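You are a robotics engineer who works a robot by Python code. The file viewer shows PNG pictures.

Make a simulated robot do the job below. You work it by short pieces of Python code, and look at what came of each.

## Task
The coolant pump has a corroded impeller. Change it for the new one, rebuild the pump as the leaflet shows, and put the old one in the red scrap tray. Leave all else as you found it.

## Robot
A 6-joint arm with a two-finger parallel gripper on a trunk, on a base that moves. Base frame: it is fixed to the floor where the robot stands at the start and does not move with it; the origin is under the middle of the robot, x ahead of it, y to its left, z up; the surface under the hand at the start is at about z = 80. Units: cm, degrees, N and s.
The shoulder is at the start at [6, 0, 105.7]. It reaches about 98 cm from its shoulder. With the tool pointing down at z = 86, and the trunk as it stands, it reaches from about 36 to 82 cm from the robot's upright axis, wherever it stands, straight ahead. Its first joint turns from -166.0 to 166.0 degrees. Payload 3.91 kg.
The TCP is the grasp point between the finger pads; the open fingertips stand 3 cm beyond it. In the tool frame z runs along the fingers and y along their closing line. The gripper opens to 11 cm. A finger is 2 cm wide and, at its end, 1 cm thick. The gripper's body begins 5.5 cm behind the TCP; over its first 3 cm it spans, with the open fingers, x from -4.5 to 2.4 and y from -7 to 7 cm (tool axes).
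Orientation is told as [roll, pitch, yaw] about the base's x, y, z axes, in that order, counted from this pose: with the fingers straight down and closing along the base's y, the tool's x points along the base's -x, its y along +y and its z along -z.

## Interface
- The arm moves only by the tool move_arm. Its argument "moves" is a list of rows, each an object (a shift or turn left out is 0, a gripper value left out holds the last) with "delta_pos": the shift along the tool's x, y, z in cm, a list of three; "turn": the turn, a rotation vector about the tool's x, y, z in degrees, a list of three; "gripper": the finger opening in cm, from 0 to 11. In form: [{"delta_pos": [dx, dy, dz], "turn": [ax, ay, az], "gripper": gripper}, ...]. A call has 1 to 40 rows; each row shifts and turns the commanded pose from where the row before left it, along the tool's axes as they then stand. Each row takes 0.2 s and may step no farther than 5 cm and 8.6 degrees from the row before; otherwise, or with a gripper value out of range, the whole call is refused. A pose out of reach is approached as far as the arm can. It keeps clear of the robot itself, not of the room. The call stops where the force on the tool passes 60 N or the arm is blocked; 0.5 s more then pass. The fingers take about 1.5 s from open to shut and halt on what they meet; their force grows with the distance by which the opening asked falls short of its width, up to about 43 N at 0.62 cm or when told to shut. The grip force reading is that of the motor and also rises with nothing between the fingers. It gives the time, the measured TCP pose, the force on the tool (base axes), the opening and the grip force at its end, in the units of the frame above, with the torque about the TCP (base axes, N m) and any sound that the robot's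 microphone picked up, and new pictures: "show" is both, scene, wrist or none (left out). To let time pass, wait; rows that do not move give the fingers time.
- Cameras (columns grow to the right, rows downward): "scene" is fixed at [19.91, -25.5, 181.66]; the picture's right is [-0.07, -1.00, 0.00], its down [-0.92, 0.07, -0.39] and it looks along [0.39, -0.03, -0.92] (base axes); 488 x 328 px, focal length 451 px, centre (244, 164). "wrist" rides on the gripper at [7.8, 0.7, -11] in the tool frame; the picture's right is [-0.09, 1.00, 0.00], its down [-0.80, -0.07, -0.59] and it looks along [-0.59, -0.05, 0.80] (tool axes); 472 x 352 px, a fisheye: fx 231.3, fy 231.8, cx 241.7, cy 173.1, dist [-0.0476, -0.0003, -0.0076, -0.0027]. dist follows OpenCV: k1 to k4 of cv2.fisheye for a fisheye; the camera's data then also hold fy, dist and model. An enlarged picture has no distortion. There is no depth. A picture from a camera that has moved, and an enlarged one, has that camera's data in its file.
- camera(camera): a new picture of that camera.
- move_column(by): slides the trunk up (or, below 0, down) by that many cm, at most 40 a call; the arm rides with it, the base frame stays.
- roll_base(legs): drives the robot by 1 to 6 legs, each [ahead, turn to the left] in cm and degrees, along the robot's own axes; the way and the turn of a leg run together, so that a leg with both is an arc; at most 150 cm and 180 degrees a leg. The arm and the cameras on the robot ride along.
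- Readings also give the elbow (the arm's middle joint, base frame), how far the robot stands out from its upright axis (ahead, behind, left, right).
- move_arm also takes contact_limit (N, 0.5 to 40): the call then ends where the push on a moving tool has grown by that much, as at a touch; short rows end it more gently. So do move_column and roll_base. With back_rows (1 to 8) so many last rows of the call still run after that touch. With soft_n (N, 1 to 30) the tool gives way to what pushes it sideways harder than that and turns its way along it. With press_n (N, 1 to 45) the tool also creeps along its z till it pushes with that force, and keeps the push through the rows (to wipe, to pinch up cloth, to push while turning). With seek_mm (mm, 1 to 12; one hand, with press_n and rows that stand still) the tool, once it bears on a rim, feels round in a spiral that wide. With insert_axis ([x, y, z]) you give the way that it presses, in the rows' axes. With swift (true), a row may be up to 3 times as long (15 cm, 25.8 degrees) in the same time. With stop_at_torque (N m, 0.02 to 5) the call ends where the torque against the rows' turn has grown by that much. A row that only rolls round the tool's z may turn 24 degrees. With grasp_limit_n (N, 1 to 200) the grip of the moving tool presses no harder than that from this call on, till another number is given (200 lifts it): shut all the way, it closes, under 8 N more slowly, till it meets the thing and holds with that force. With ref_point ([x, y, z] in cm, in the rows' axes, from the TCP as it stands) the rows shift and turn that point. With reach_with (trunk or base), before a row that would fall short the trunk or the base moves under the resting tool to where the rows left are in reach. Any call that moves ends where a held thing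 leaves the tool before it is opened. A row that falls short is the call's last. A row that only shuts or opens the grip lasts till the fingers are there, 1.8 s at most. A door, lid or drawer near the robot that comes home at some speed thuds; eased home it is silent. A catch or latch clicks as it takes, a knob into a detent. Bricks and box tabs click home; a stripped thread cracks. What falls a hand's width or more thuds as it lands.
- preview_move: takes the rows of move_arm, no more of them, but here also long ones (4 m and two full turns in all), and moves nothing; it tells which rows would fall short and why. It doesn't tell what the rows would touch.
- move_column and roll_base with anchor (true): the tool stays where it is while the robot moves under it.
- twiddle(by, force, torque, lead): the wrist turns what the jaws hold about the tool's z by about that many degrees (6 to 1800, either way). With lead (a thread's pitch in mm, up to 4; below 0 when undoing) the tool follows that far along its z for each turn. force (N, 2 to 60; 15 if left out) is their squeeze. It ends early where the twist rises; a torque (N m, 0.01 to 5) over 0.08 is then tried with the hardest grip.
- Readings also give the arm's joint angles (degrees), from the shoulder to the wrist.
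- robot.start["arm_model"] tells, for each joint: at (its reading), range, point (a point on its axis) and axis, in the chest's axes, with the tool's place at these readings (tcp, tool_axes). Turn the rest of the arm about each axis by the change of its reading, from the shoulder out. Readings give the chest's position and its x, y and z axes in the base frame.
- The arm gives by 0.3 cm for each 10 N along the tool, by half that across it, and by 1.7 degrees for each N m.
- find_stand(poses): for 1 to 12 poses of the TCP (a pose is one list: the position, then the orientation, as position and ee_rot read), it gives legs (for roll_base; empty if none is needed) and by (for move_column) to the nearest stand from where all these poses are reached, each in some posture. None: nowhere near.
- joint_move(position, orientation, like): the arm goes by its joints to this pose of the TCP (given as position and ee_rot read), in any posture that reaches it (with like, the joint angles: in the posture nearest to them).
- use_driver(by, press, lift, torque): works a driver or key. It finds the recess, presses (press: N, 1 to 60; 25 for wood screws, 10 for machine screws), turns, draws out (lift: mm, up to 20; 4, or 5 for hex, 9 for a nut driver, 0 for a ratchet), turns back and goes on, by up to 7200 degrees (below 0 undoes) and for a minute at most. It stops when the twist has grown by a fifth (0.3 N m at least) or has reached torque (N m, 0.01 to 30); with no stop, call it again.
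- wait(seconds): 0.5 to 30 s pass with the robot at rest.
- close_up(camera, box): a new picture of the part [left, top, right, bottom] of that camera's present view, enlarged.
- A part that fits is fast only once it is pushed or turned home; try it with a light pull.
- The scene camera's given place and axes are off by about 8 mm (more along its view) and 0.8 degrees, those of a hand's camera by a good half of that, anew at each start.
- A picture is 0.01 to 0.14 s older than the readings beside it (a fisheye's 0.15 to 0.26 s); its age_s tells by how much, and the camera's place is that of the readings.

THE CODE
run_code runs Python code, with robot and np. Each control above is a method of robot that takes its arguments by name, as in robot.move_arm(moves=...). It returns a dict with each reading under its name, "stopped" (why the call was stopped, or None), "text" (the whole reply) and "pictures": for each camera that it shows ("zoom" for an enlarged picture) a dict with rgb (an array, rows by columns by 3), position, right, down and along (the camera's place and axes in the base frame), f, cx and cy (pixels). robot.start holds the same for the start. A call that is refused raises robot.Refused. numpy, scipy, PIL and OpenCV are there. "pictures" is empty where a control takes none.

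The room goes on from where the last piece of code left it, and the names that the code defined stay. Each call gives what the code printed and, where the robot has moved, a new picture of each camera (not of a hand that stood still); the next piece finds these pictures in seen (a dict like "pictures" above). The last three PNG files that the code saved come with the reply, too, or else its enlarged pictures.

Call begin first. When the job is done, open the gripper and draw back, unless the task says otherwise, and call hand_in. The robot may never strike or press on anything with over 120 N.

Request:
begin()

```text
The code runs in /workdir/runs/start0.
clock: 0.0
position: [30.71, -36.15, 111.11]
ee_rot: [0.0, 0.0, 0.0]
wrist_force: [0.0, -0.2, 0.2]
wrist_torque: [-0.01, 0.04, 0.0]
opening: 11.03
grip_force: 0.0
joint angles: [55.7, 7.7, 0.0, 108.7, 0.0, 63.6, -55.7]
elbow: [11.15, -7.39, 144.83]
trunk travel left (down, up): [-48.2, 12.8]
robot x, y, heading: [-0.15, -0.41, -0.1]
stands out: [36.2, 26.0, 26.3, 43.3]
chest position: [0.08, 0.04, 105.59]
chest axes: [[1.0, 0.0, 0.0], [0.0, 1.0, 0.0], [0.0, 0.0, 1.0]]
at 0 s; pictures: scene, wrist
```

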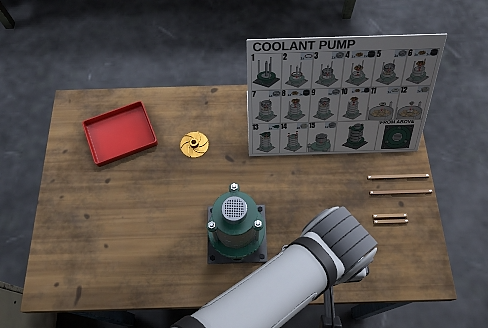

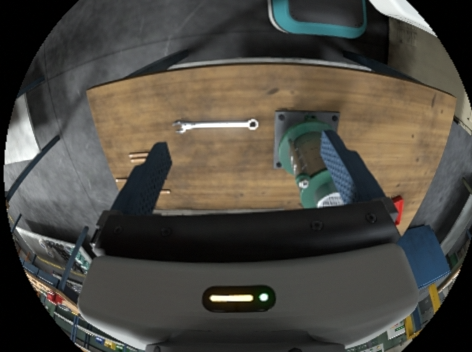

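```python
from PIL import Image
import json
print(robot.start.keys())
print(robot.start['arm_model'])
def save(p,name,scale=1):
    im=Image.fromarray(p['rgb'])
    if scale!=1: im=im.resize((int(im.width*scale),int(im.height*scale)),Image.LANCZOS)
    im.save(name)
r=robot.close_up(camera='scene',box=[240,28,450,165])
print(r['text'])
p=r['pictures']['zoom']; print(p['rgb'].shape, {k:v for k,v in p.items() if k!='rgb'})
save(p,'a.png',2)
```

```text
dict_keys(['stopped', 'text', 'clock', 'position', 'ee_rot', 'wrist_force', 'wrist_torque', 'opening', 'grip_force', 'joint angles', 'elbow', 'trunk travel left (down, up)', 'robot x, y, heading', 'stands out', 'chest position', 'chest axes', 'pictures', 'arm_model'])
{'at': [55.73, 7.68, 0.0, 108.74, 0.0, 63.58, -55.73], 'range': [[-164.0, 164.0], [-84.0, 118.0], [0.0, 0.0], [2.0, 147.0], [-164.0, 164.0], [-115.0, 115.0], [-172.0, 172.0]], 'point': [[6.0, 0.0, -15.98], [6.0, 0.0, 0.02], [6.9, -1.32, 11.91], [11.12, -7.51, 39.15], [18.03, -17.67, 37.27], [30.72, -36.29, 26.07], [30.72, -36.29, 19.07]], 'axis': [[0.0, 0.0, -1.0], [0.8264, 0.563, 0.0], [0.0, 0.0, 0.0], [0.8264, 0.563, 0.0], [0.5042, -0.7401, -0.445], [0.8264, 0.563, 0.0], [0.0, 0.0, -1.0]], 'slides': [False, False, False, False, False, False, False], 'tcp': [30.72, -36.29, 5.57], 'tool_axes': [[-1.0, 0.0001, 0.0], [0.0001, 1.0, 0.0], [0.0, 0.0, -1.0]]}
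2.32 times; it has an f, cx and cy of its own
(328, 488, 3) {'position': array([ 19.91, -25.5 , 181.66]), 'right': array([-0.0743, -0.9972,  0.    ]), 'down': array([-0.9178,  0.0684, -0.391 ]), 'along': array([ 0.3899, -0.0291, -0.9204]), 'f': 1047.1, 'cx': 9.3, 'cy': 320.9, 'age_s': 0.098}
at 0 s; pictures: a.png
```

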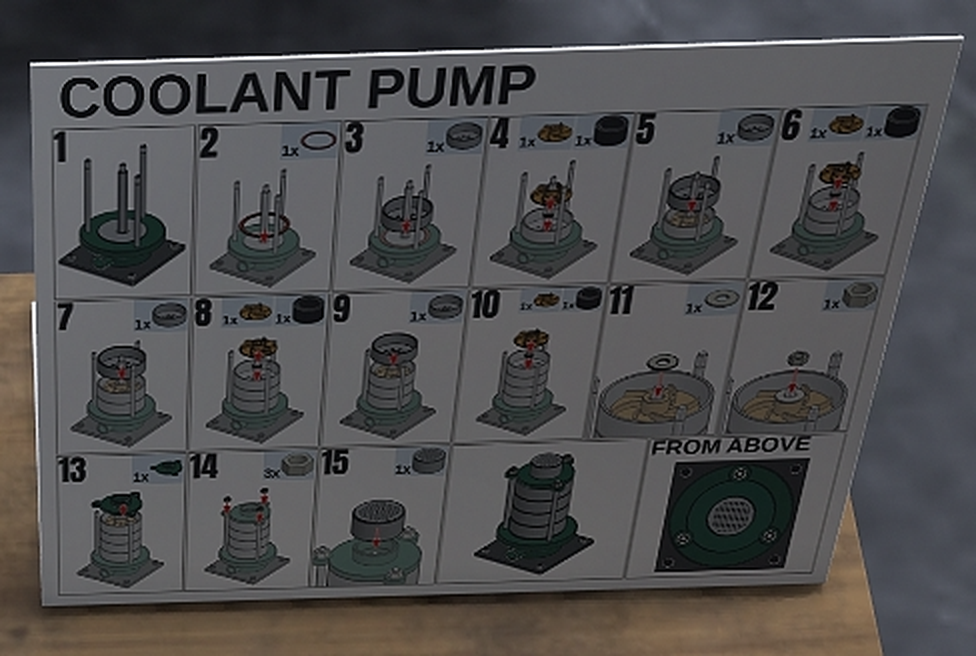

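```python
def zoom(cam,box,name=None,scale=2,gain=1.0):
    r=robot.close_up(camera=cam,box=box)
    p=r['pictures']['zoom']
    if name:
        im=Image.fromarray(np.clip(p['rgb'].astype(float)*gain,0,255).astype(np.uint8))
        im=im.resize((int(im.width*scale),int(im.height*scale)),Image.LANCZOS); im.save(name)
    return p
zoom('scene',[246,46,327,96],'a.png',2,1.7)
zoom('scene',[305,46,386,96],'b.png',2,1.7)
zoom('scene',[365,44,446,96],'c.png',2,1.7)
```

```text
at 0 s; pictures: a.png, b.png, c.png
```

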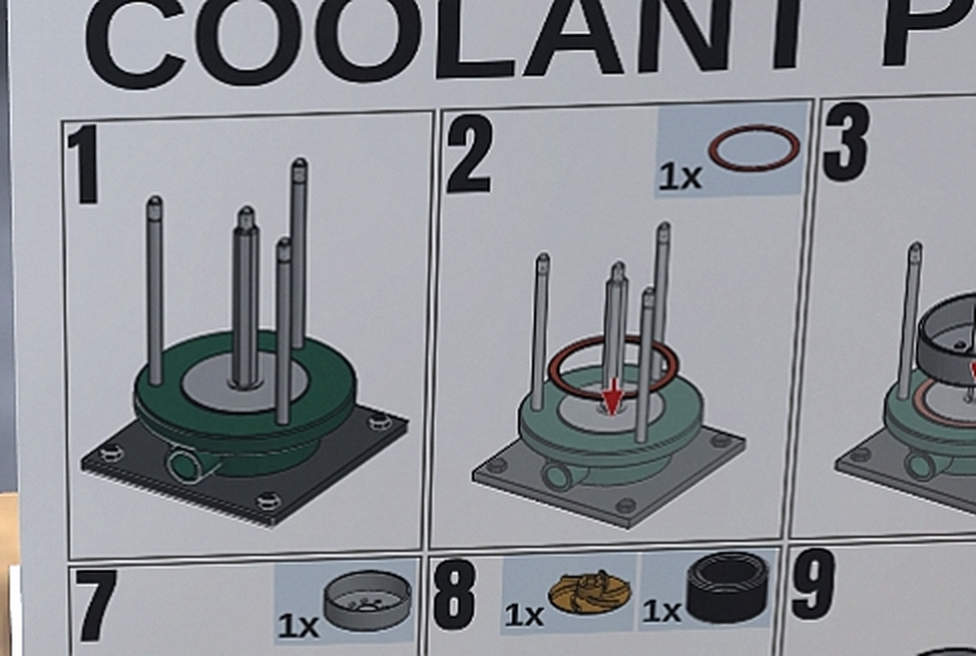

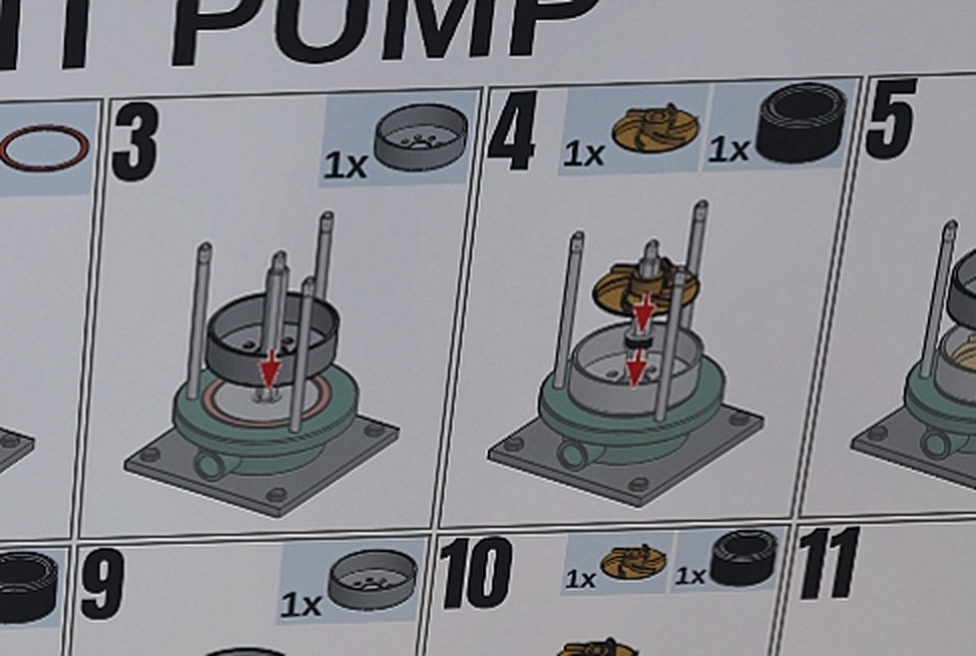

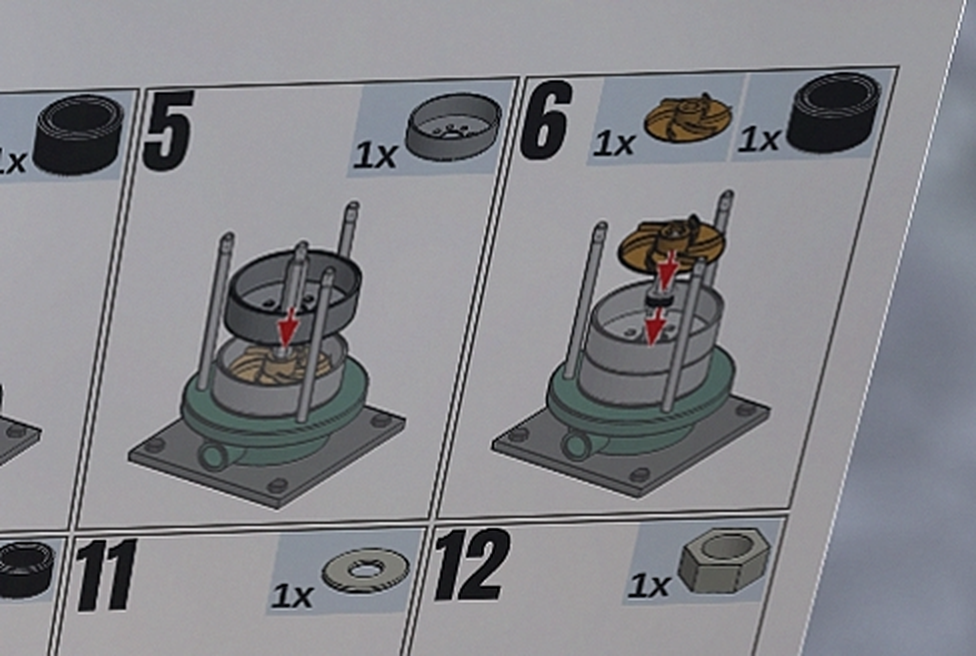

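```python
zoom('scene',[246,86,340,158],'a.png',2,1.8)
zoom('scene',[305,84,386,130],'b.png',2,1.8)
zoom('scene',[335,84,440,156],'c.png',2,1.8)
```

```text
at 0 s; pictures: a.png, b.png, c.png
```

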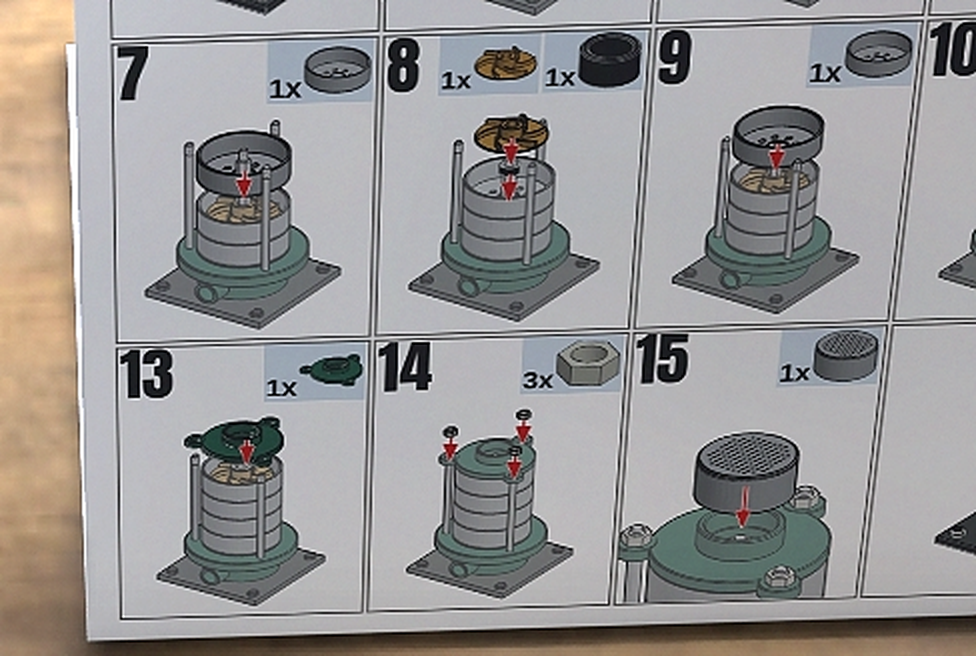

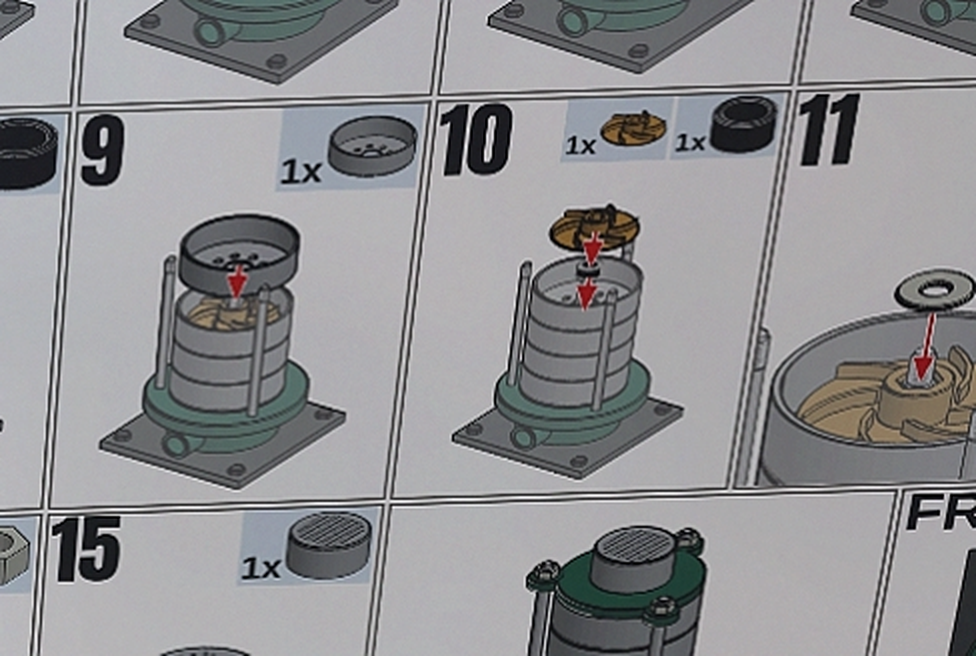

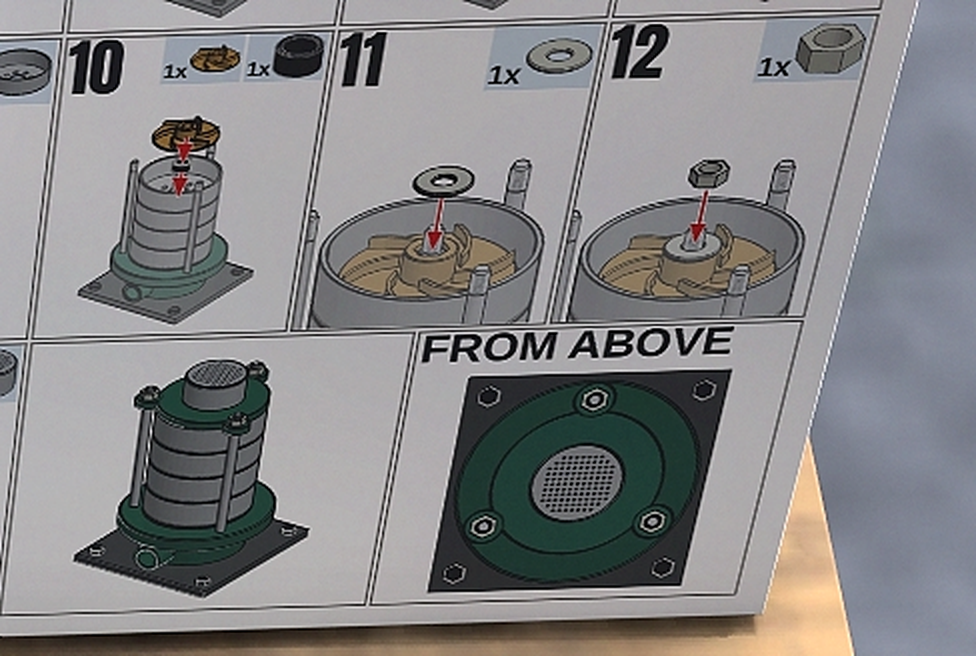

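```python
zoom('scene',[180,175,300,270],'a.png',2,1.3)
zoom('scene',[155,118,235,172],'b.png',2,1.0)
zoom('scene',[345,160,455,240],'c.png',2,1.2)
```

```text
at 0 s; pictures: a.png, b.png, c.png
```

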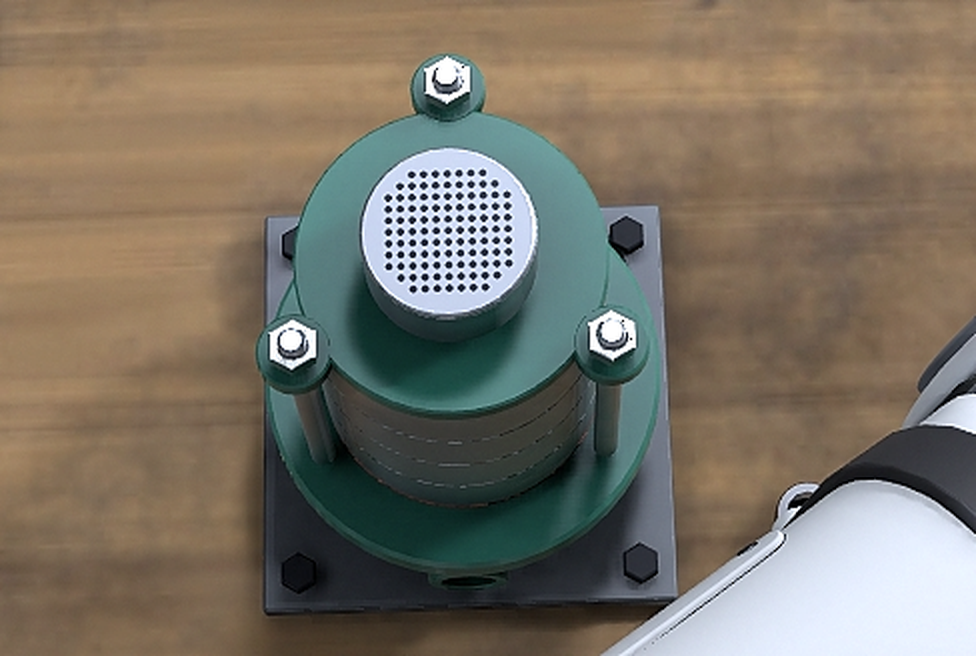

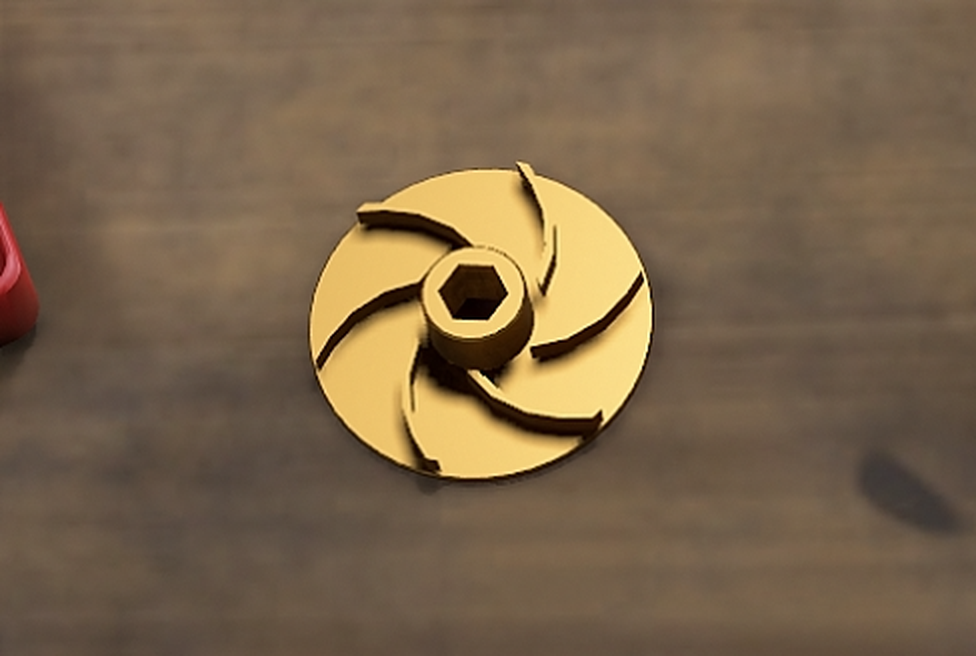

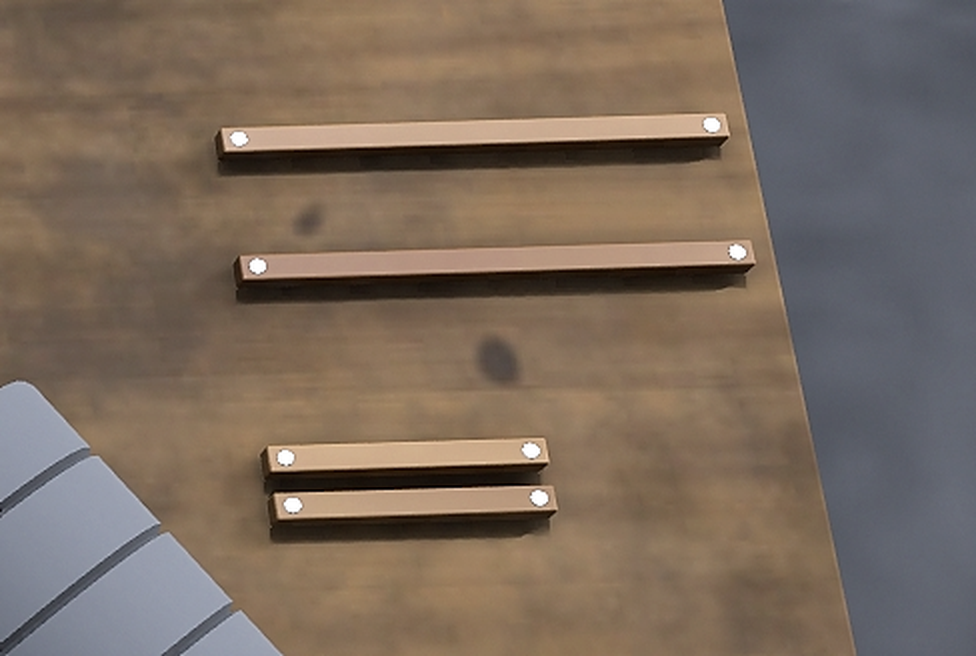

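```python
p=zoom('wrist',[160,90,280,170],'a.png',2,1.0); print({k:v for k,v in p.items() if k!='rgb'})
zoom('wrist',[250,100,380,215],'b.png',2,1.3)
print({k:v for k,v in robot.start['pictures']['wrist'].items() if k!='rgb'})
print({k:v for k,v in robot.start['pictures']['scene'].items() if k!='rgb'})
```

```text
{'position': array([ 22.98, -35.33, 122.31]), 'right': array([ 0.0877,  0.9961, -0.001 ]), 'down': array([ 0.8012, -0.07  ,  0.5942]), 'along': array([ 0.5919, -0.0529, -0.8043]), 'f': 830.4, 'cx': 325.6, 'cy': 406.6, 'age_s': 0.181}
{'position': array([ 22.98, -35.33, 122.31]), 'right': array([ 0.0877,  0.9961, -0.001 ]), 'down': array([ 0.8012, -0.07  ,  0.5942]), 'along': array([ 0.5919, -0.0529, -0.8043]), 'f': 231.3, 'cx': 241.7, 'cy': 173.1, 'fy': 231.8, 'dist': array([-0.0476, -0.0003, -0.0076, -0.0027]), 'model': 'fisheye', 'age_s': 0.181}
{'position': array([ 19.91, -25.5 , 181.66]), 'right': array([-0.0743, -0.9972,  0.    ]), 'down': array([-0.9178,  0.0684, -0.391 ]), 'along': array([ 0.3899, -0.0291, -0.9204]), 'f': 450.6, 'cx': 244.0, 'cy': 164.0, 'age_s': 0.098}
at 0 s; pictures: a.png, b.png
```

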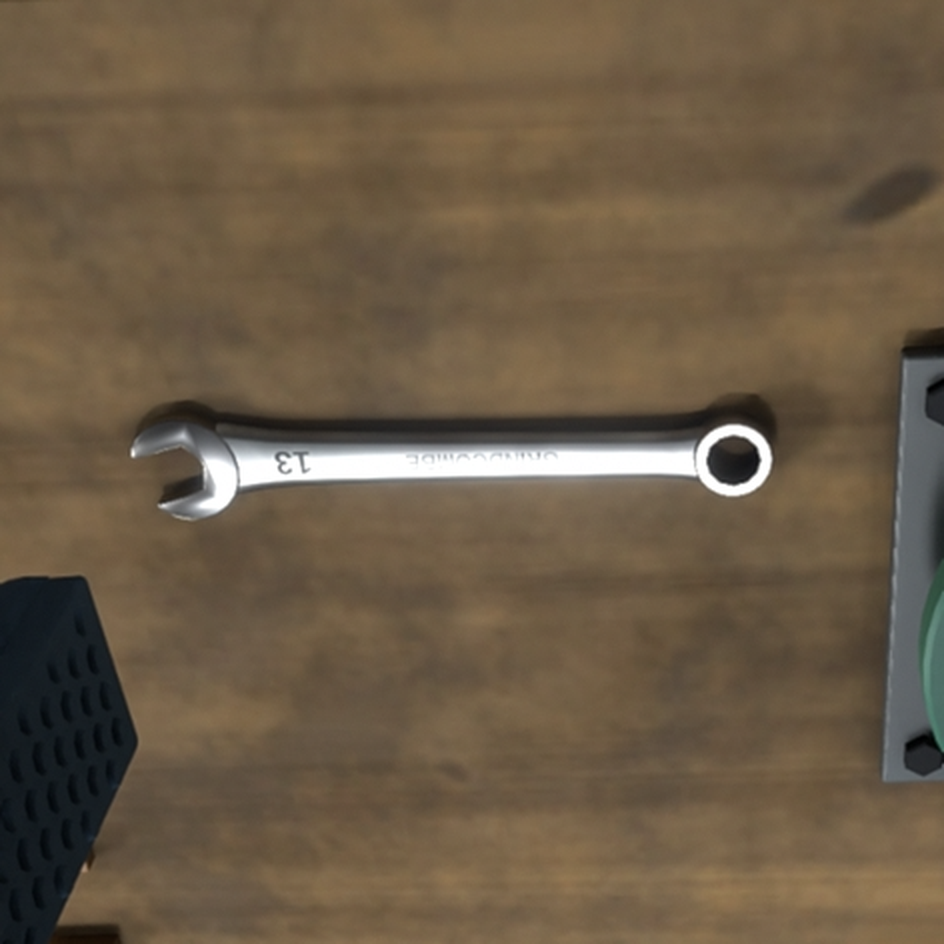

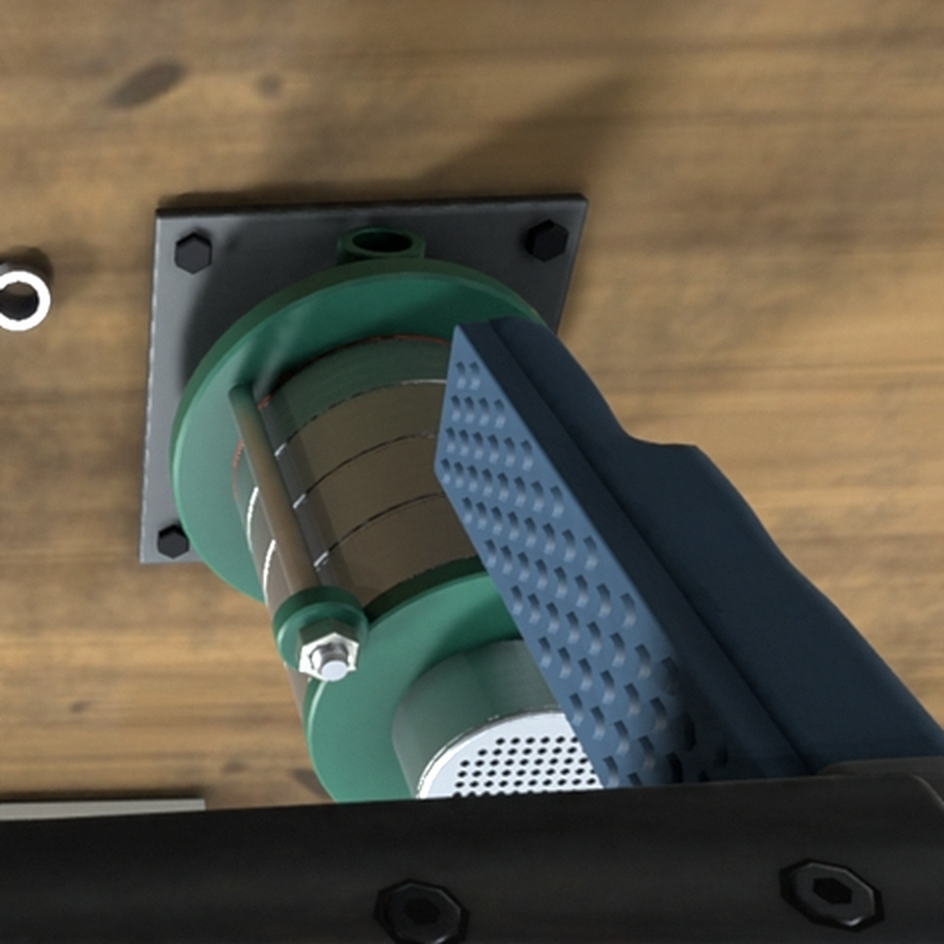

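```python
import cv2
from scipy.spatial.transform import Rotation as Rot
from scipy.optimize import least_squares
np.set_printoptions(precision=3,suppress=True,linewidth=160)
R0=np.diag([-1.,1,-1])
def rpy2R(rpy): return Rot.from_euler('xyz',rpy,degrees=True).as_matrix()@R0
def R2rpy(R): return Rot.from_matrix(R@R0.T).as_euler('xyz',degrees=True)
def camR(p): return np.array([p['right'],p['down'],p['along']]).T
def ray(p,u,v):
    if p.get('model')=='fisheye':
        K=np.array([[p['f'],0,p['cx']],[0,p['fy'],p['cy']],[0,0,1.]])
        x,y=cv2.fisheye.undistortPoints(np.array([[[u,v]]],float),K,np.array(p['dist'],float))[0,0]
    else:
        x,y=(u-p['cx'])/p['f'],(v-p['cy'])/p['f']
    d=camR(p)@np.array([x,y,1.]); return np.array(p['position'],float),d/np.linalg.norm(d)
def onz(p,u,v,z):
    o,d=ray(p,u,v); return o+d*(z-o[2])/d[2]
def proj(p,X):
    X=np.atleast_2d(np.array(X,float))
    c=(X-np.array(p['position']))@np.linalg.inv(camR(p)).T
    if p.get('model')=='fisheye':
        r=np.hypot(c[:,0],c[:,1]); th=np.arctan2(r,c[:,2]); k=p['dist']
        td=th*(1+k[0]*th**2+k[1]*th**4+k[2]*th**6+k[3]*th**8)
        uv=np.c_[p['f']*td*c[:,0]/r+p['cx'],p['fy']*td*c[:,1]/r+p['cy']]
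    else: uv=np.c_[p['f']*c[:,0]/c[:,2]+p['cx'],p['f']*c[:,1]/c[:,2]+p['cy']]
    return uv if len(uv)>1 else uv[0]
def tri(rays):
    A=np.zeros((3,3));b=np.zeros(3)
    for o,d in rays:
        M=np.eye(3)-np.outer(d,d);A+=M;b+=M@o
    X=np.linalg.solve(A,b)
    return X,[np.linalg.norm(np.cross(X-o,d)) for o,d in rays]
S0=robot.start['pictures']['scene'];W0=robot.start['pictures']['wrist']
for n,uv in dict(tl=(55,90),bl=(21,312),br=(456,299),imp=(194,145),tray=(120,133),pump_bl=(208,264),pump_br=(267,263),leafL=(249,157),leafR=(417,151),b1L=(368,178),b1R=(429,176),b2L=(370,193),b2R=(432,191),b3L=(374,216),b3R=(407,215),b4L=(375,222),b4R=(408,221)).items(): print(n,onz(S0,*uv,80))
zs=zoom('scene',[180,175,300,270]); zw=zoom('wrist',[250,100,380,215])
print(tri([ray(zs,611/2,331/2),ray(zw,334/2,668/2)]))
print(tri([ray(zs,641/2,562/2),ray(zw,192/2,253/2)]))
print(tri([ray(zs,297/2,572/2),ray(zw,547/2,241/2)]))
print(onz(W0,180,127,80.5),onz(W0,253,125,80.5))
```

```text
tl [87.802 19.374 80.   ]
bl [32.047 21.692 80.   ]
br [ 27.746 -72.313  80.   ]
imp [ 69.04  -16.652  80.   ]
tray [73.782  1.876 80.   ]
pump_bl [ 39.305 -18.864  80.   ]
pump_br [ 38.545 -32.064  80.   ]
leafL [ 64.755 -30.084  80.   ]
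leafR [ 63.281 -71.787  80.   ]
b1L [ 57.077 -58.356  80.   ]
b1R [ 56.492 -73.194  80.   ]
b2L [ 53.245 -58.135  80.   ]
b2R [ 52.644 -73.006  80.   ]
b3L [ 47.554 -58.024  80.   ]
b3R [ 47.22  -65.766  80.   ]
b4L [ 46.108 -57.986  80.   ]
b4R [ 45.775 -65.686  80.   ]
(array([ 41.984, -29.347, 100.618]), [np.float64(0.4480833676399112), np.float64(0.44808336763990336)])
(array([ 38.379, -30.399,  87.191]), [np.float64(0.4259176012578965), np.float64(0.42591760125789124)])
(array([ 39.215, -20.138,  86.087]), [np.float64(0.17922154720889785), np.float64(0.17922154720889688)])
[ 41.057 -49.572  80.5  ] [ 42.183 -34.817  80.5  ]
at 0 s; pictures: 014_zoom.png, 015_zoom.png
```

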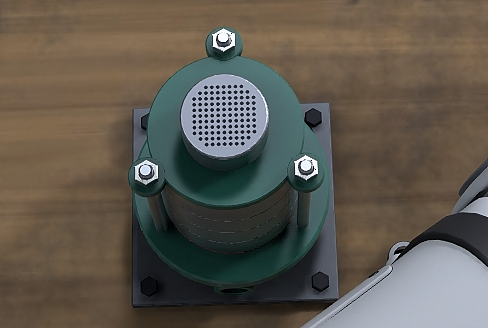

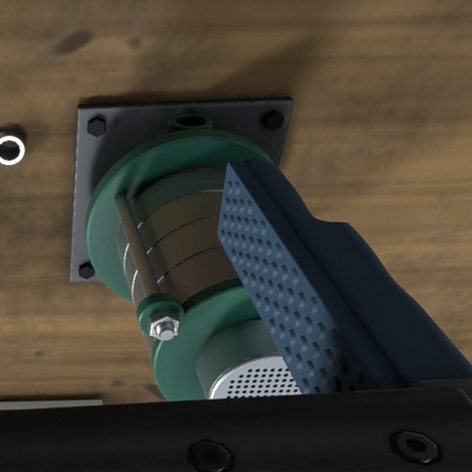

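```python
ST={'last':robot.start}
LOG=[]
def upd(r):
    if 'position' in r: ST['last']=r; LOG.append({k:v for k,v in r.items() if k not in('pictures',)})
    return r
def P(): return np.array(ST['last']['position'],float)
def RR(): return rpy2R(ST['last']['ee_rot'])
def brief(r=None,tag=''):
    r=r or ST['last']
    print(tag,'t',r.get('clock'),'pos',r['position'],'rot',r['ee_rot'],'F',r['wrist_force'],'T',r['wrist_torque'],'open',r['opening'],'gf',r['grip_force'],'STOP:' if r['stopped'] else '',r['stopped'] or '', [ (k,r[k]) for k in r if 'sound' in k or 'heard' in k])
def mkrows(p0,Ra,p1,Rb,step=4.0,astep=8.0,n=None):
    p0=np.array(p0,float);p1=np.array(p1,float)
    rv=Rot.from_matrix(Ra.T@Rb).as_rotvec()
    ang=np.degrees(np.linalg.norm(rv))
    if n is None: n=max(1,int(np.ceil(np.linalg.norm(p1-p0)/step-1e-9)),int(np.ceil(ang/astep-1e-9)))
    rows=[];R=Ra.copy();dR=Rot.from_rotvec(rv/n).as_matrix()
    for i in range(n):
        rows.append({'delta_pos':[float(x) for x in R.T@((p1-p0)/n)],'turn':[float(x) for x in np.degrees(rv/n)]});R=R@dR
    return rows
def run(rows,quiet=False,**kw):
    r=upd(robot.move_arm(moves=rows,**kw))
    if not quiet or r['stopped']: brief(r)
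    return r
def go(pos=None,rpy=None,grip=None,step=4.0,astep=8.0,quiet=False,**kw):
    p1=P() if pos is None else np.array(pos,float)
    Rb=RR() if rpy is None else (rpy if np.ndim(rpy)==2 else rpy2R(rpy))
    rows=mkrows(P(),RR(),p1,Rb,step,astep)
    if grip is not None: rows[0]['gripper']=grip
    while rows:
        r=run(rows[:40],quiet=quiet,**kw); rows=rows[40:]
        if r['stopped']: break
    return r
r=go([36,-25,116],[0,0,0],show='both'); print(r['text'])
r=robot.wait(seconds=0.5); print(r['text'])
r=robot.wait(seconds=0.5); print(r['text'])
```

```text
t 1.4 pos [36.09, -25.15, 116.12] rot [-0.1, 0.0, 0.0] F [0.1, 0.1, 0.3] T [0.01, 0.02, -0.02] open 11.03 gf 0.1   []
clock: 1.4
position: [36.09, -25.15, 116.12]
ee_rot: [-0.1, 0.0, 0.0]
wrist_force: [0.1, 0.1, 0.3]
wrist_torque: [0.01, 0.02, -0.02]
opening: 11.03
grip_force: 0.1
joint angles: [39.8, -1.1, 0.0, 111.0, -0.1, 70.0, -39.7]
elbow: [8.48, -1.88, 145.7]
joints allow a turn about the tool's z of: [210.0, -130.0]
trunk travel left (down, up): [-48.2, 12.8]
robot x, y, heading: [-0.15, -0.41, -0.1]
stands out: [41.5, 26.0, 26.3, 32.1]
chest position: [0.08, 0.02, 105.59]
chest axes: [[1.0, 0.0, 0.0], [0.0, 1.0, 0.0003], [0.0, -0.0003, 1.0]]
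clock: 1.9
position: [36.09, -25.16, 116.12]
ee_rot: [0.0, 0.0, 0.0]
wrist_force: [0.8, -0.1, -0.4]
mean force: [0.4, -0.11, 0.09]
wrist_torque: [-0.01, 0.04, -0.06]
opening: 11.03
grip_force: 0.0
joint angles: [39.9, -1.0, 0.0, 111.0, 0.0, 70.1, -39.9]
elbow: [8.1, -1.97, 145.71]
trunk travel left (down, up): [-48.2, 12.8]
robot x, y, heading: [-0.15, -0.41, -0.1]
stands out: [41.5, 26.0, 26.3, 32.1]
chest position: [0.08, 0.04, 105.59]
chest axes: [[1.0, 0.0, 0.0], [0.0, 1.0, 0.0], [0.0, 0.0, 1.0]]
clock: 2.4
position: [36.09, -25.17, 116.12]
ee_rot: [0.0, 0.0, 0.0]
wrist_force: [0.1, 0.2, 0.9]
mean force: [0.11, 0.07, -0.17]
wrist_torque: [-0.01, 0.03, -0.01]
opening: 11.03
grip_force: 0.1
joint angles: [39.9, -1.0, 0.0, 111.0, 0.0, 70.1, -39.9]
elbow: [8.1, -1.97, 145.71]
trunk travel left (down, up): [-48.2, 12.8]
robot x, y, heading: [-0.15, -0.41, -0.1]
stands out: [41.5, 26.0, 26.3, 32.1]
chest position: [0.08, 0.04, 105.59]
chest axes: [[1.0, 0.0, 0.0], [0.0, 1.0, 0.0], [0.0, 0.0, 1.0]]
at 2 s; pictures: scene, wrist
```

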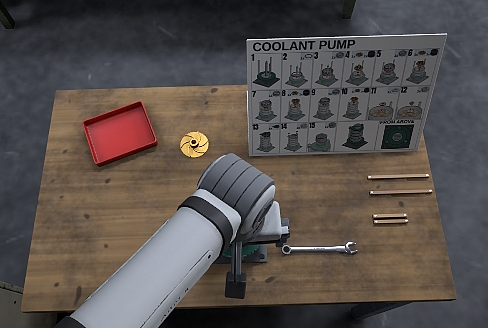

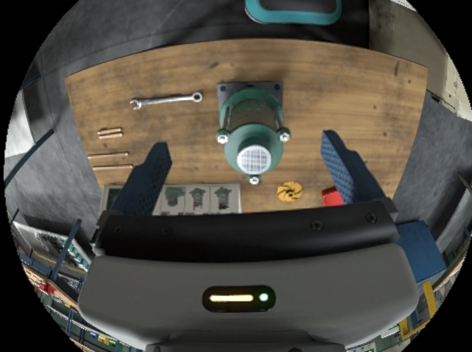

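```python
for d in ([0,0,0],[0.1,0,0],[0.1,0,0],[-0.2,0,0],[0,0.1,0],[0,0.1,0],[0,-0.2,0],[0,0,0.1],[0,0,-0.1],[2,0,0],[-2,0,0],[0,2,0],[0,-2,0],[0,0,2],[0,0,-2]):
    r=run([{'delta_pos':d}],quiet=True); print(d,r['position'],r['ee_rot'],r['clock'],r['joint angles'])
```

```text
[0, 0, 0] [36.09, -25.17, 116.12] [0.0, 0.0, 0.0] 2.6 [39.9, -1.0, 0.0, 111.0, 0.0, 70.1, -39.9]
[0.1, 0, 0] [35.89, -25.06, 116.15] [0.0, 0.0, 0.0] 3.2 [40.0, -1.1, 0.0, 111.1, 0.0, 70.0, -40.0]
[0.1, 0, 0] [35.86, -25.09, 116.15] [0.0, 0.0, 0.0] 3.6 [40.1, -1.2, 0.0, 111.2, 0.0, 70.0, -40.1]
[-0.2, 0, 0] [35.94, -25.1, 116.07] [0.0, 0.0, 0.0] 4.1 [40.0, -1.1, 0.0, 111.1, 0.0, 70.0, -40.0]
[0, 0.1, 0] [36.03, -24.98, 116.09] [0.0, 0.0, 0.0] 4.7 [39.8, -1.1, 0.0, 111.2, 0.0, 69.9, -39.8]
[0, 0.1, 0] [36.0, -24.9, 116.08] [0.0, 0.0, 0.0] 5.2 [39.7, -1.2, 0.0, 111.3, 0.0, 69.9, -39.7]
[0, -0.2, 0] [36.04, -25.11, 116.17] [0.0, 0.0, 0.0] 5.6 [39.9, -1.1, 0.0, 111.0, 0.0, 70.1, -40.0]
[0, 0, 0.1] [35.98, -25.16, 116.13] [0.0, 0.0, 0.0] 6.1 [39.9, -1.0, 0.0, 111.2, 0.0, 69.9, -39.9]
[0, 0, -0.1] [35.98, -25.16, 116.18] [0.0, 0.0, 0.0] 6.6 [39.9, -1.0, 0.0, 111.1, 0.0, 69.9, -39.9]
[2, 0, 0] [34.11, -25.09, 116.17] [0.0, 0.0, 0.0] 7.5 [41.9, -3.1, 0.0, 113.3, 0.0, 69.9, -41.9]
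[-2, 0, 0] [36.02, -25.17, 116.19] [0.0, 0.1, 0.0] 8.1 [39.9, -1.0, 0.0, 111.0, -0.1, 70.1, -39.9]
[0, 2, 0] [35.97, -23.23, 116.03] [0.0, 0.0, 0.0] 8.8 [37.6, -2.9, 0.0, 113.1, -0.1, 69.8, -37.6]
[0, -2, 0] [36.06, -25.09, 115.97] [0.0, 0.0, 0.0] 9.5 [40.0, -0.9, 0.0, 111.1, 0.1, 69.9, -40.0]
[0, 0, 2] [36.07, -25.12, 114.17] [0.0, 0.0, 0.0] 10.3 [39.9, -0.2, 0.0, 113.4, 0.0, 66.9, -39.9]
[0, 0, -2] [36.0, -25.17, 115.99] [0.0, 0.0, 0.0] 11.0 [39.9, -1.0, 0.0, 111.0, 0.0, 69.9, -39.9]
at 11 s; pictures: scene, wrist
```

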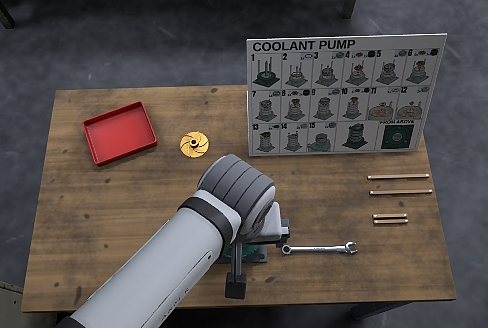

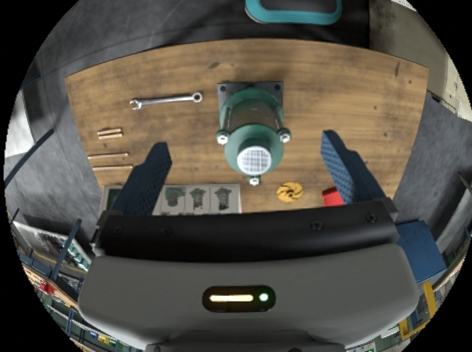

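```python
CMD={'p':np.array([36.03,-25.13,116.10]),'R':rpy2R([0,0,0]),'res':[], 'sync':False}
def P(): return CMD['p'].copy()
def RR(): return CMD['R'].copy()
def Pm(): return np.array(ST['last']['position'],float)
def Rm(): return rpy2R(ST['last']['ee_rot'])
def fromread():
    CMD['p']=Pm();CMD['R']=Rm();CMD['res']=[];CMD['sync']=False
def run(rows,quiet=False,**kw):
    r=upd(robot.move_arm(moves=rows,**kw))
    if r['stopped'] or any(k in kw for k in('soft_n','press_n','seek_mm')):
        fromread()
    else:
        ref=np.array(kw.get('ref_point',[0,0,0]),float)
        for w in rows:
            q=CMD['p']+CMD['R']@ref+CMD['R']@np.array(w.get('delta_pos',[0,0,0]),float)
            CMD['R']=CMD['R']@Rot.from_rotvec(np.radians(w.get('turn',[0,0,0]))).as_matrix()
            CMD['p']=q-CMD['R']@ref
        CMD['res'].append(Pm()-CMD['p'])
    if not quiet or r['stopped']: brief(r)
    return r
def jm(pos=None,rpy=None,quiet=False):
    pos=P() if pos is None else np.array(pos,float)
    rpy=R2rpy(RR()) if rpy is None else (R2rpy(rpy) if np.ndim(rpy)==2 else rpy)
    r=upd(robot.joint_move(position=[float(x) for x in pos],orientation=[float(x) for x in rpy],like=list(ST['last']['joint angles'])))
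    if r['stopped']: fromread()
    else: CMD['p']=pos.copy();CMD['R']=rpy2R(rpy);CMD['res']=[Pm()-pos];CMD['sync']=True
    if not quiet or r['stopped']: brief(r)
    return r
r=jm([36,-25,116],[0,0,0]);print(r['text'])
for i in range(6):
    go([36,-25,117],quiet=True);go([36,-25,116],quiet=True)
print(np.array(CMD['res']),np.mean(CMD['res'],0),np.std(CMD['res'],0))
```

```text
t 11.5 pos [36.04, -25.06, 115.92] rot [0.0, 0.0, 0.0] F [0.0, -0.4, 0.6] T [-0.01, 0.03, 0.02] open 11.03 gf 0.1   []
clock: 11.5
position: [36.04, -25.06, 115.92]
ee_rot: [0.0, 0.0, 0.0]
wrist_force: [0.0, -0.4, 0.6]
wrist_torque: [-0.01, 0.03, 0.02]
opening: 11.03
grip_force: 0.1
joint angles: [39.8, -1.0, 0.0, 111.3, 0.0, 69.8, -39.8]
elbow: [8.46, -2.33, 145.82]
trunk travel left (down, up): [-48.2, 12.8]
robot x, y, heading: [-0.15, -0.41, -0.1]
stands out: [41.5, 26.0, 26.3, 32.0]
chest position: [0.08, 0.04, 105.59]
chest axes: [[1.0, 0.0, 0.0], [0.0, 1.0, 0.0], [0.0, 0.0, 1.0]]
[[ 0.04 -0.06 -0.08]
 [ 0.   -0.13  0.02]
 [ 0.02  0.01 -0.08]
 [ 0.04  0.   -0.11]
 [ 0.04 -0.05  0.  ]
 [ 0.22 -0.12 -0.09]
 [-0.01  0.    0.02]
 [ 0.01  0.   -0.02]
 [ 0.07 -0.01  0.05]
 [ 0.01 -0.13  0.03]
 [ 0.05 -0.1   0.09]
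 [ 0.04 -0.07 -0.04]
 [ 0.03 -0.01  0.01]] [ 0.043 -0.052 -0.015] [0.055 0.052 0.058]
at 19 s; pictures: scene, wrist
```

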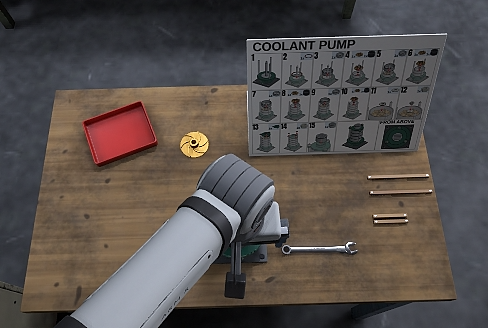

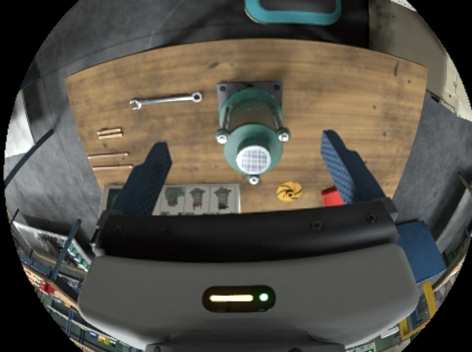

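```python
import os
r=robot.camera(camera='wrist'); w=r['pictures']['wrist']
print({k:v for k,v in w.items() if k!='rgb'}); print(Pm(),P())
print(Rm().T@(w['position']-Pm()), Rm().T@camR(w))
z1=zoom('wrist',[200,80,310,190],'a.png',2,1.0)
print({k:v for k,v in z1.items() if k!='rgb'},z1['rgb'].shape)
```

```text
{'position': array([ 28.23, -24.16, 126.93]), 'right': array([ 0.088,  0.996, -0.001]), 'down': array([ 0.802, -0.07 ,  0.594]), 'along': array([ 0.591, -0.053, -0.805]), 'f': 231.3, 'cx': 241.7, 'cy': 173.1, 'fy': 231.8, 'dist': array([-0.048, -0.   , -0.008, -0.003]), 'model': 'fisheye', 'age_s': 0.195}
[ 36.03 -25.01 116.01] [ 36. -25. 116.]
[  7.8    0.85 -10.92] [[-0.088 -0.802 -0.591]
 [ 0.996 -0.07  -0.053]
 [ 0.001 -0.594  0.805]]
{'position': array([ 28.23, -24.16, 126.93]), 'right': array([ 0.088,  0.996, -0.001]), 'down': array([ 0.802, -0.07 ,  0.594]), 'along': array([ 0.591, -0.053, -0.805]), 'f': 904.0, 'cx': 176.1, 'cy': 402.7, 'age_s': 0.195} (472, 472, 3)
at 19 s; pictures: a.png
```

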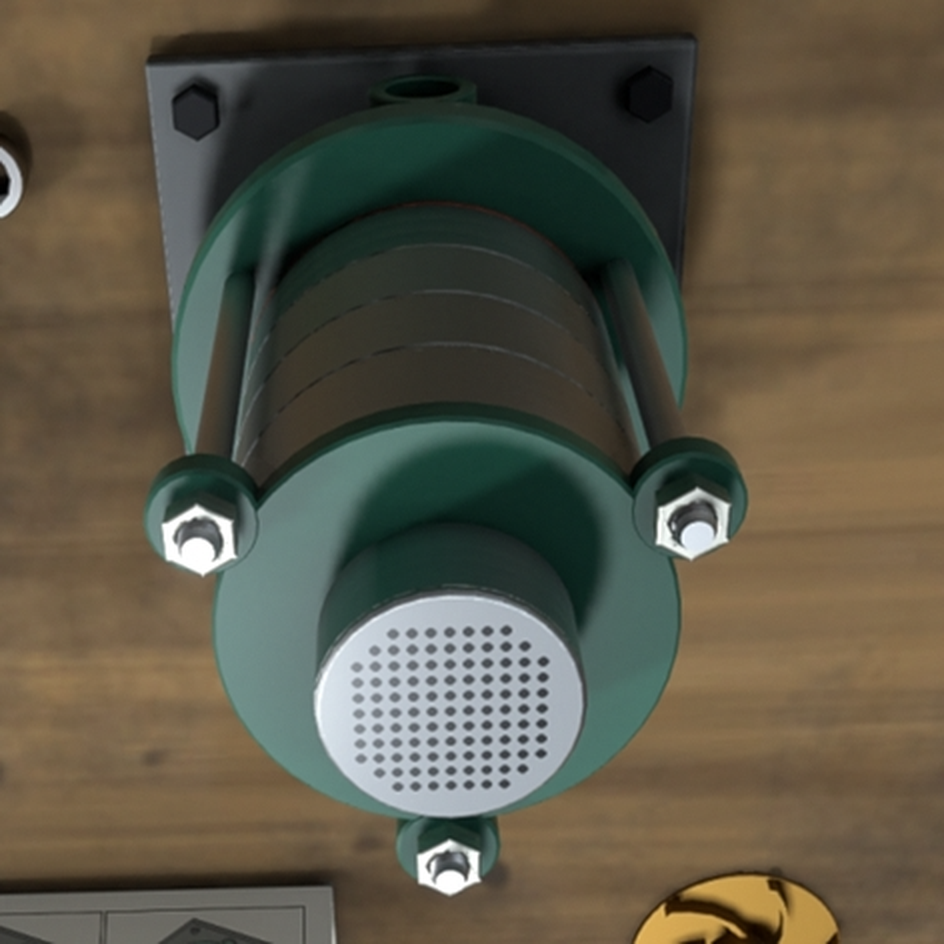

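```python
print('rodR',tri([ray(zs,611/2,331/2),ray(zw,334/2,668/2),ray(z1,198/2,549/2)]))
print('rodR w',tri([ray(zw,334/2,668/2),ray(z1,198/2,549/2)]))
print('boltR w',tri([ray(zw,192/2,253/2),ray(z1,196/2,113/2)]))
print('boltL w',tri([ray(zw,547/2,241/2),ray(z1,650/2,96/2)]))
for z in (93,95,97):
    print(z,[onz(z1,u/2,v/2,z) for u,v in((198,549),(698,534),(451,881),(450,706))])
```

```text
rodR (array([ 42.594, -28.864,  99.588]), [np.float64(0.924455919892583), np.float64(0.17267654421939813), np.float64(0.7627705391388648)])
rodR w (array([ 43.367, -28.331,  98.525]), [np.float64(0.11771541803818927), np.float64(0.11771541803818297)])
boltR w (array([ 40.536, -29.18 ,  81.285]), [np.float64(0.07578801006985773), np.float64(0.0757880100698621)])
boltL w (array([ 40.985, -18.151,  81.633]), [np.float64(0.050982917170651385), np.float64(0.05098291717063682)])
93 [array([ 46.178, -29.057,  93.   ]), array([ 46.739, -18.552,  93.   ]), array([ 55.62 , -24.233,  93.   ]), array([ 50.594, -23.977,  93.   ])]
95 [array([ 45.12 , -28.768,  95.   ]), array([ 45.648, -18.883,  95.   ]), array([ 54.005, -24.229,  95.   ]), array([ 49.276, -23.988,  95.   ])]
97 [array([ 44.062, -28.48 ,  97.   ]), array([ 44.557, -19.213,  97.   ]), array([ 52.391, -24.225,  97.   ]), array([ 47.958, -23.999,  97.   ])]
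at 19 s; pictures: none, as the robot has not moved
```

```python
HE={'t':np.array([7.8,0.85,-11.0]),'R':Rm().T@camR(w)}
u_,s_,v_=np.linalg.svd(HE['R']);HE['R']=u_@v_
HE0={k:v.copy() for k,v in HE.items()}
def wcam(p=None,R=None):
    p=P() if p is None else p;R=RR() if R is None else R
    C=R@HE['R']
    return dict(position=p+R@HE['t'],right=C[:,0],down=C[:,1],along=C[:,2])
WF={k:W0[k] for k in('f','fy','cx','cy','dist','model')}
def fix(z):
    z.update(wcam(z['tp'],z['tR']));return z
def wz(X,rad,name=None,scale=2,gain=1.0):
    """enlarged wrist view round the point X, radius rad cm"""
    c=dict(WF,**wcam());uv=proj(c,X);d=np.linalg.norm(np.array(X)-c['position'])
    h=max(20,231*np.arctan(rad/d))
    box=[max(0,uv[0]-h),max(0,uv[1]-h),min(472,uv[0]+h),min(352,uv[1]+h)]
    z=dict(zoom('wrist',[int(round(b)) for b in box],name,scale,gain))
    z['given']={k:z[k] for k in('position','right','down','along')}
    z['tp']=P();z['tR']=RR();z['mp']=Pm();z['mR']=Rm()
    return fix(z)
CAL=[]
T=np.array([46,-24,98.5])
poses=[([44,-24,108],[0,0,0]),([40,-24,108],[0,0,0]),([46,-24,114],[0,0,0]),([44,-26,108],[0,0,45]),([46,-27,108],[0,0,90]),([47,-27,110],[0,0,120]),
([44,-22,108],[0,0,-45]),([46,-21,108],[0,0,-90]),([47,-23,108],[0,0,-135]),([47,-24,108],[0,0,-178]),([46,-21,112],[0,0,-90]),
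([44,-24,110],[0,20,0]),([40,-24,108],[0,-15,0]),([44,-28,109],[20,0,0]),([44,-20,109],[-20,0,0])]
for pos,rpy in poses:
    rows=mkrows(P(),RR(),pos,rpy2R(rpy))
    r=go(pos,rpy,quiet=True)
    robot.wait(seconds=0.5)
    z=wz(T,6.5);CAL.append(z);print(pos,rpy,Pm()-P(),r['ee_rot'],r['joint angles'],z['rgb'].shape)
def montage(ims,name,cols=4,size=400):
    rows=(len(ims)+cols-1)//cols
    M=Image.new('RGB',(cols*size,rows*size))
    for i,a in enumerate(ims):
        im=Image.fromarray(a);s=size/max(im.size);M.paste(im.resize((int(im.width*s),int(im.height*s)),Image.LANCZOS),((i%cols)*size,(i//cols)*size))
    M.save(name)
montage([z['rgb'] for z in CAL],'a.png')
```

```text
[44, -24, 108] [0, 0, 0] [ 0.07  0.03 -0.09] [0.0, 0.1, 0.0] [32.2, 11.0, 0.0, 109.9, -0.1, 59.1, -32.2] (472, 472, 3)
[40, -24, 108] [0, 0, 0] [ 0.12 -0.03 -0.09] [0.0, 0.0, 0.0] [35.2, 6.6, 0.0, 115.7, 0.0, 57.7, -35.2] (472, 472, 3)
[46, -24, 114] [0, 0, 0] [0.03 0.06 0.01] [0.0, 0.0, 0.0] [30.9, 10.2, 0.0, 101.0, 0.0, 68.9, -30.9] (472, 472, 3)
[44, -26, 108] [0, 0, 45] [ 0.01 -0.01 -0.01] [0.2, -0.2, 45.3] [34.5, 12.4, 0.0, 108.0, 0.2, 59.8, -79.8] (472, 472, 3)
[46, -27, 108] [0, 0, 90] [-0.05  0.05  0.  ] [-0.1, -0.1, 90.3] [34.1, 15.2, 0.0, 104.0, 0.2, 60.8, -124.4] (472, 472, 3)
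[47, -27, 110] [0, 0, 120] [ 0.04 -0.06 -0.05] [0.0, -0.1, 120.2] [33.4, 15.3, 0.0, 100.7, 0.0, 64.1, -153.4] (472, 472, 3)
[44, -22, 108] [0, 0, -45] [ 0.01  0.05 -0.25] [-0.2, -0.1, -45.1] [30.0, 9.5, 0.0, 112.1, -0.1, 58.3, 15.2] (472, 472, 3)
[46, -21, 108] [0, 0, -90] [ 0.03 -0.02 -0.07] [-0.3, -0.1, -90.0] [27.6, 11.3, 0.0, 109.6, -0.4, 59.3, 62.7] (472, 472, 3)
[47, -23, 108] [0, 0, -135] [-0.07 -0.11 -0.19] [-0.1, -0.1, -135.1] [29.4, 13.7, 0.0, 106.3, -0.1, 60.1, 105.8] (472, 472, 3)
[47, -24, 108] [0, 0, -178] [-0.06 -0.11 -0.22] [-0.2, -0.1, -178.2] [30.4, 14.4, 0.0, 105.4, 0.1, 60.5, 147.6] (472, 472, 3)
[46, -21, 112] [0, 0, -90] [-0.02  0.06 -0.24] [0.2, 0.0, -90.0] [27.7, 9.0, 0.0, 105.9, 0.0, 65.0, 62.3] (472, 472, 3)
[44, -24, 110] [0, 20, 0] [ 0.07  0.05 -0.2 ] [-0.2, 20.1, 0.0] [28.0, 18.5, 0.0, 98.3, -9.6, 81.2, -25.1] (472, 472, 3)
[40, -24, 108] [0, -15, 0] [ 0.03 -0.09 -0.19] [0.2, -15.2, 0.1] [40.2, 1.4, 0.0, 123.3, 14.1, 44.6, -49.4] (472, 472, 3)
[44, -28, 109] [20, 0, 0] [-0.07  0.09 -0.17] [20.1, 0.2, 0.0] [42.7, 20.0, 0.0, 97.7, 14.9, 76.8, -47.9] (472, 472, 3)
[44, -20, 109] [-20, 0, 0] [-0.04 -0.1  -0.15] [-19.9, -0.1, -0.2] [19.0, 4.8, 0.0, 118.4, -23.9, 52.6, -4.8] (472, 472, 3)
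at 55 s; pictures: scene, wrist, a.png
```

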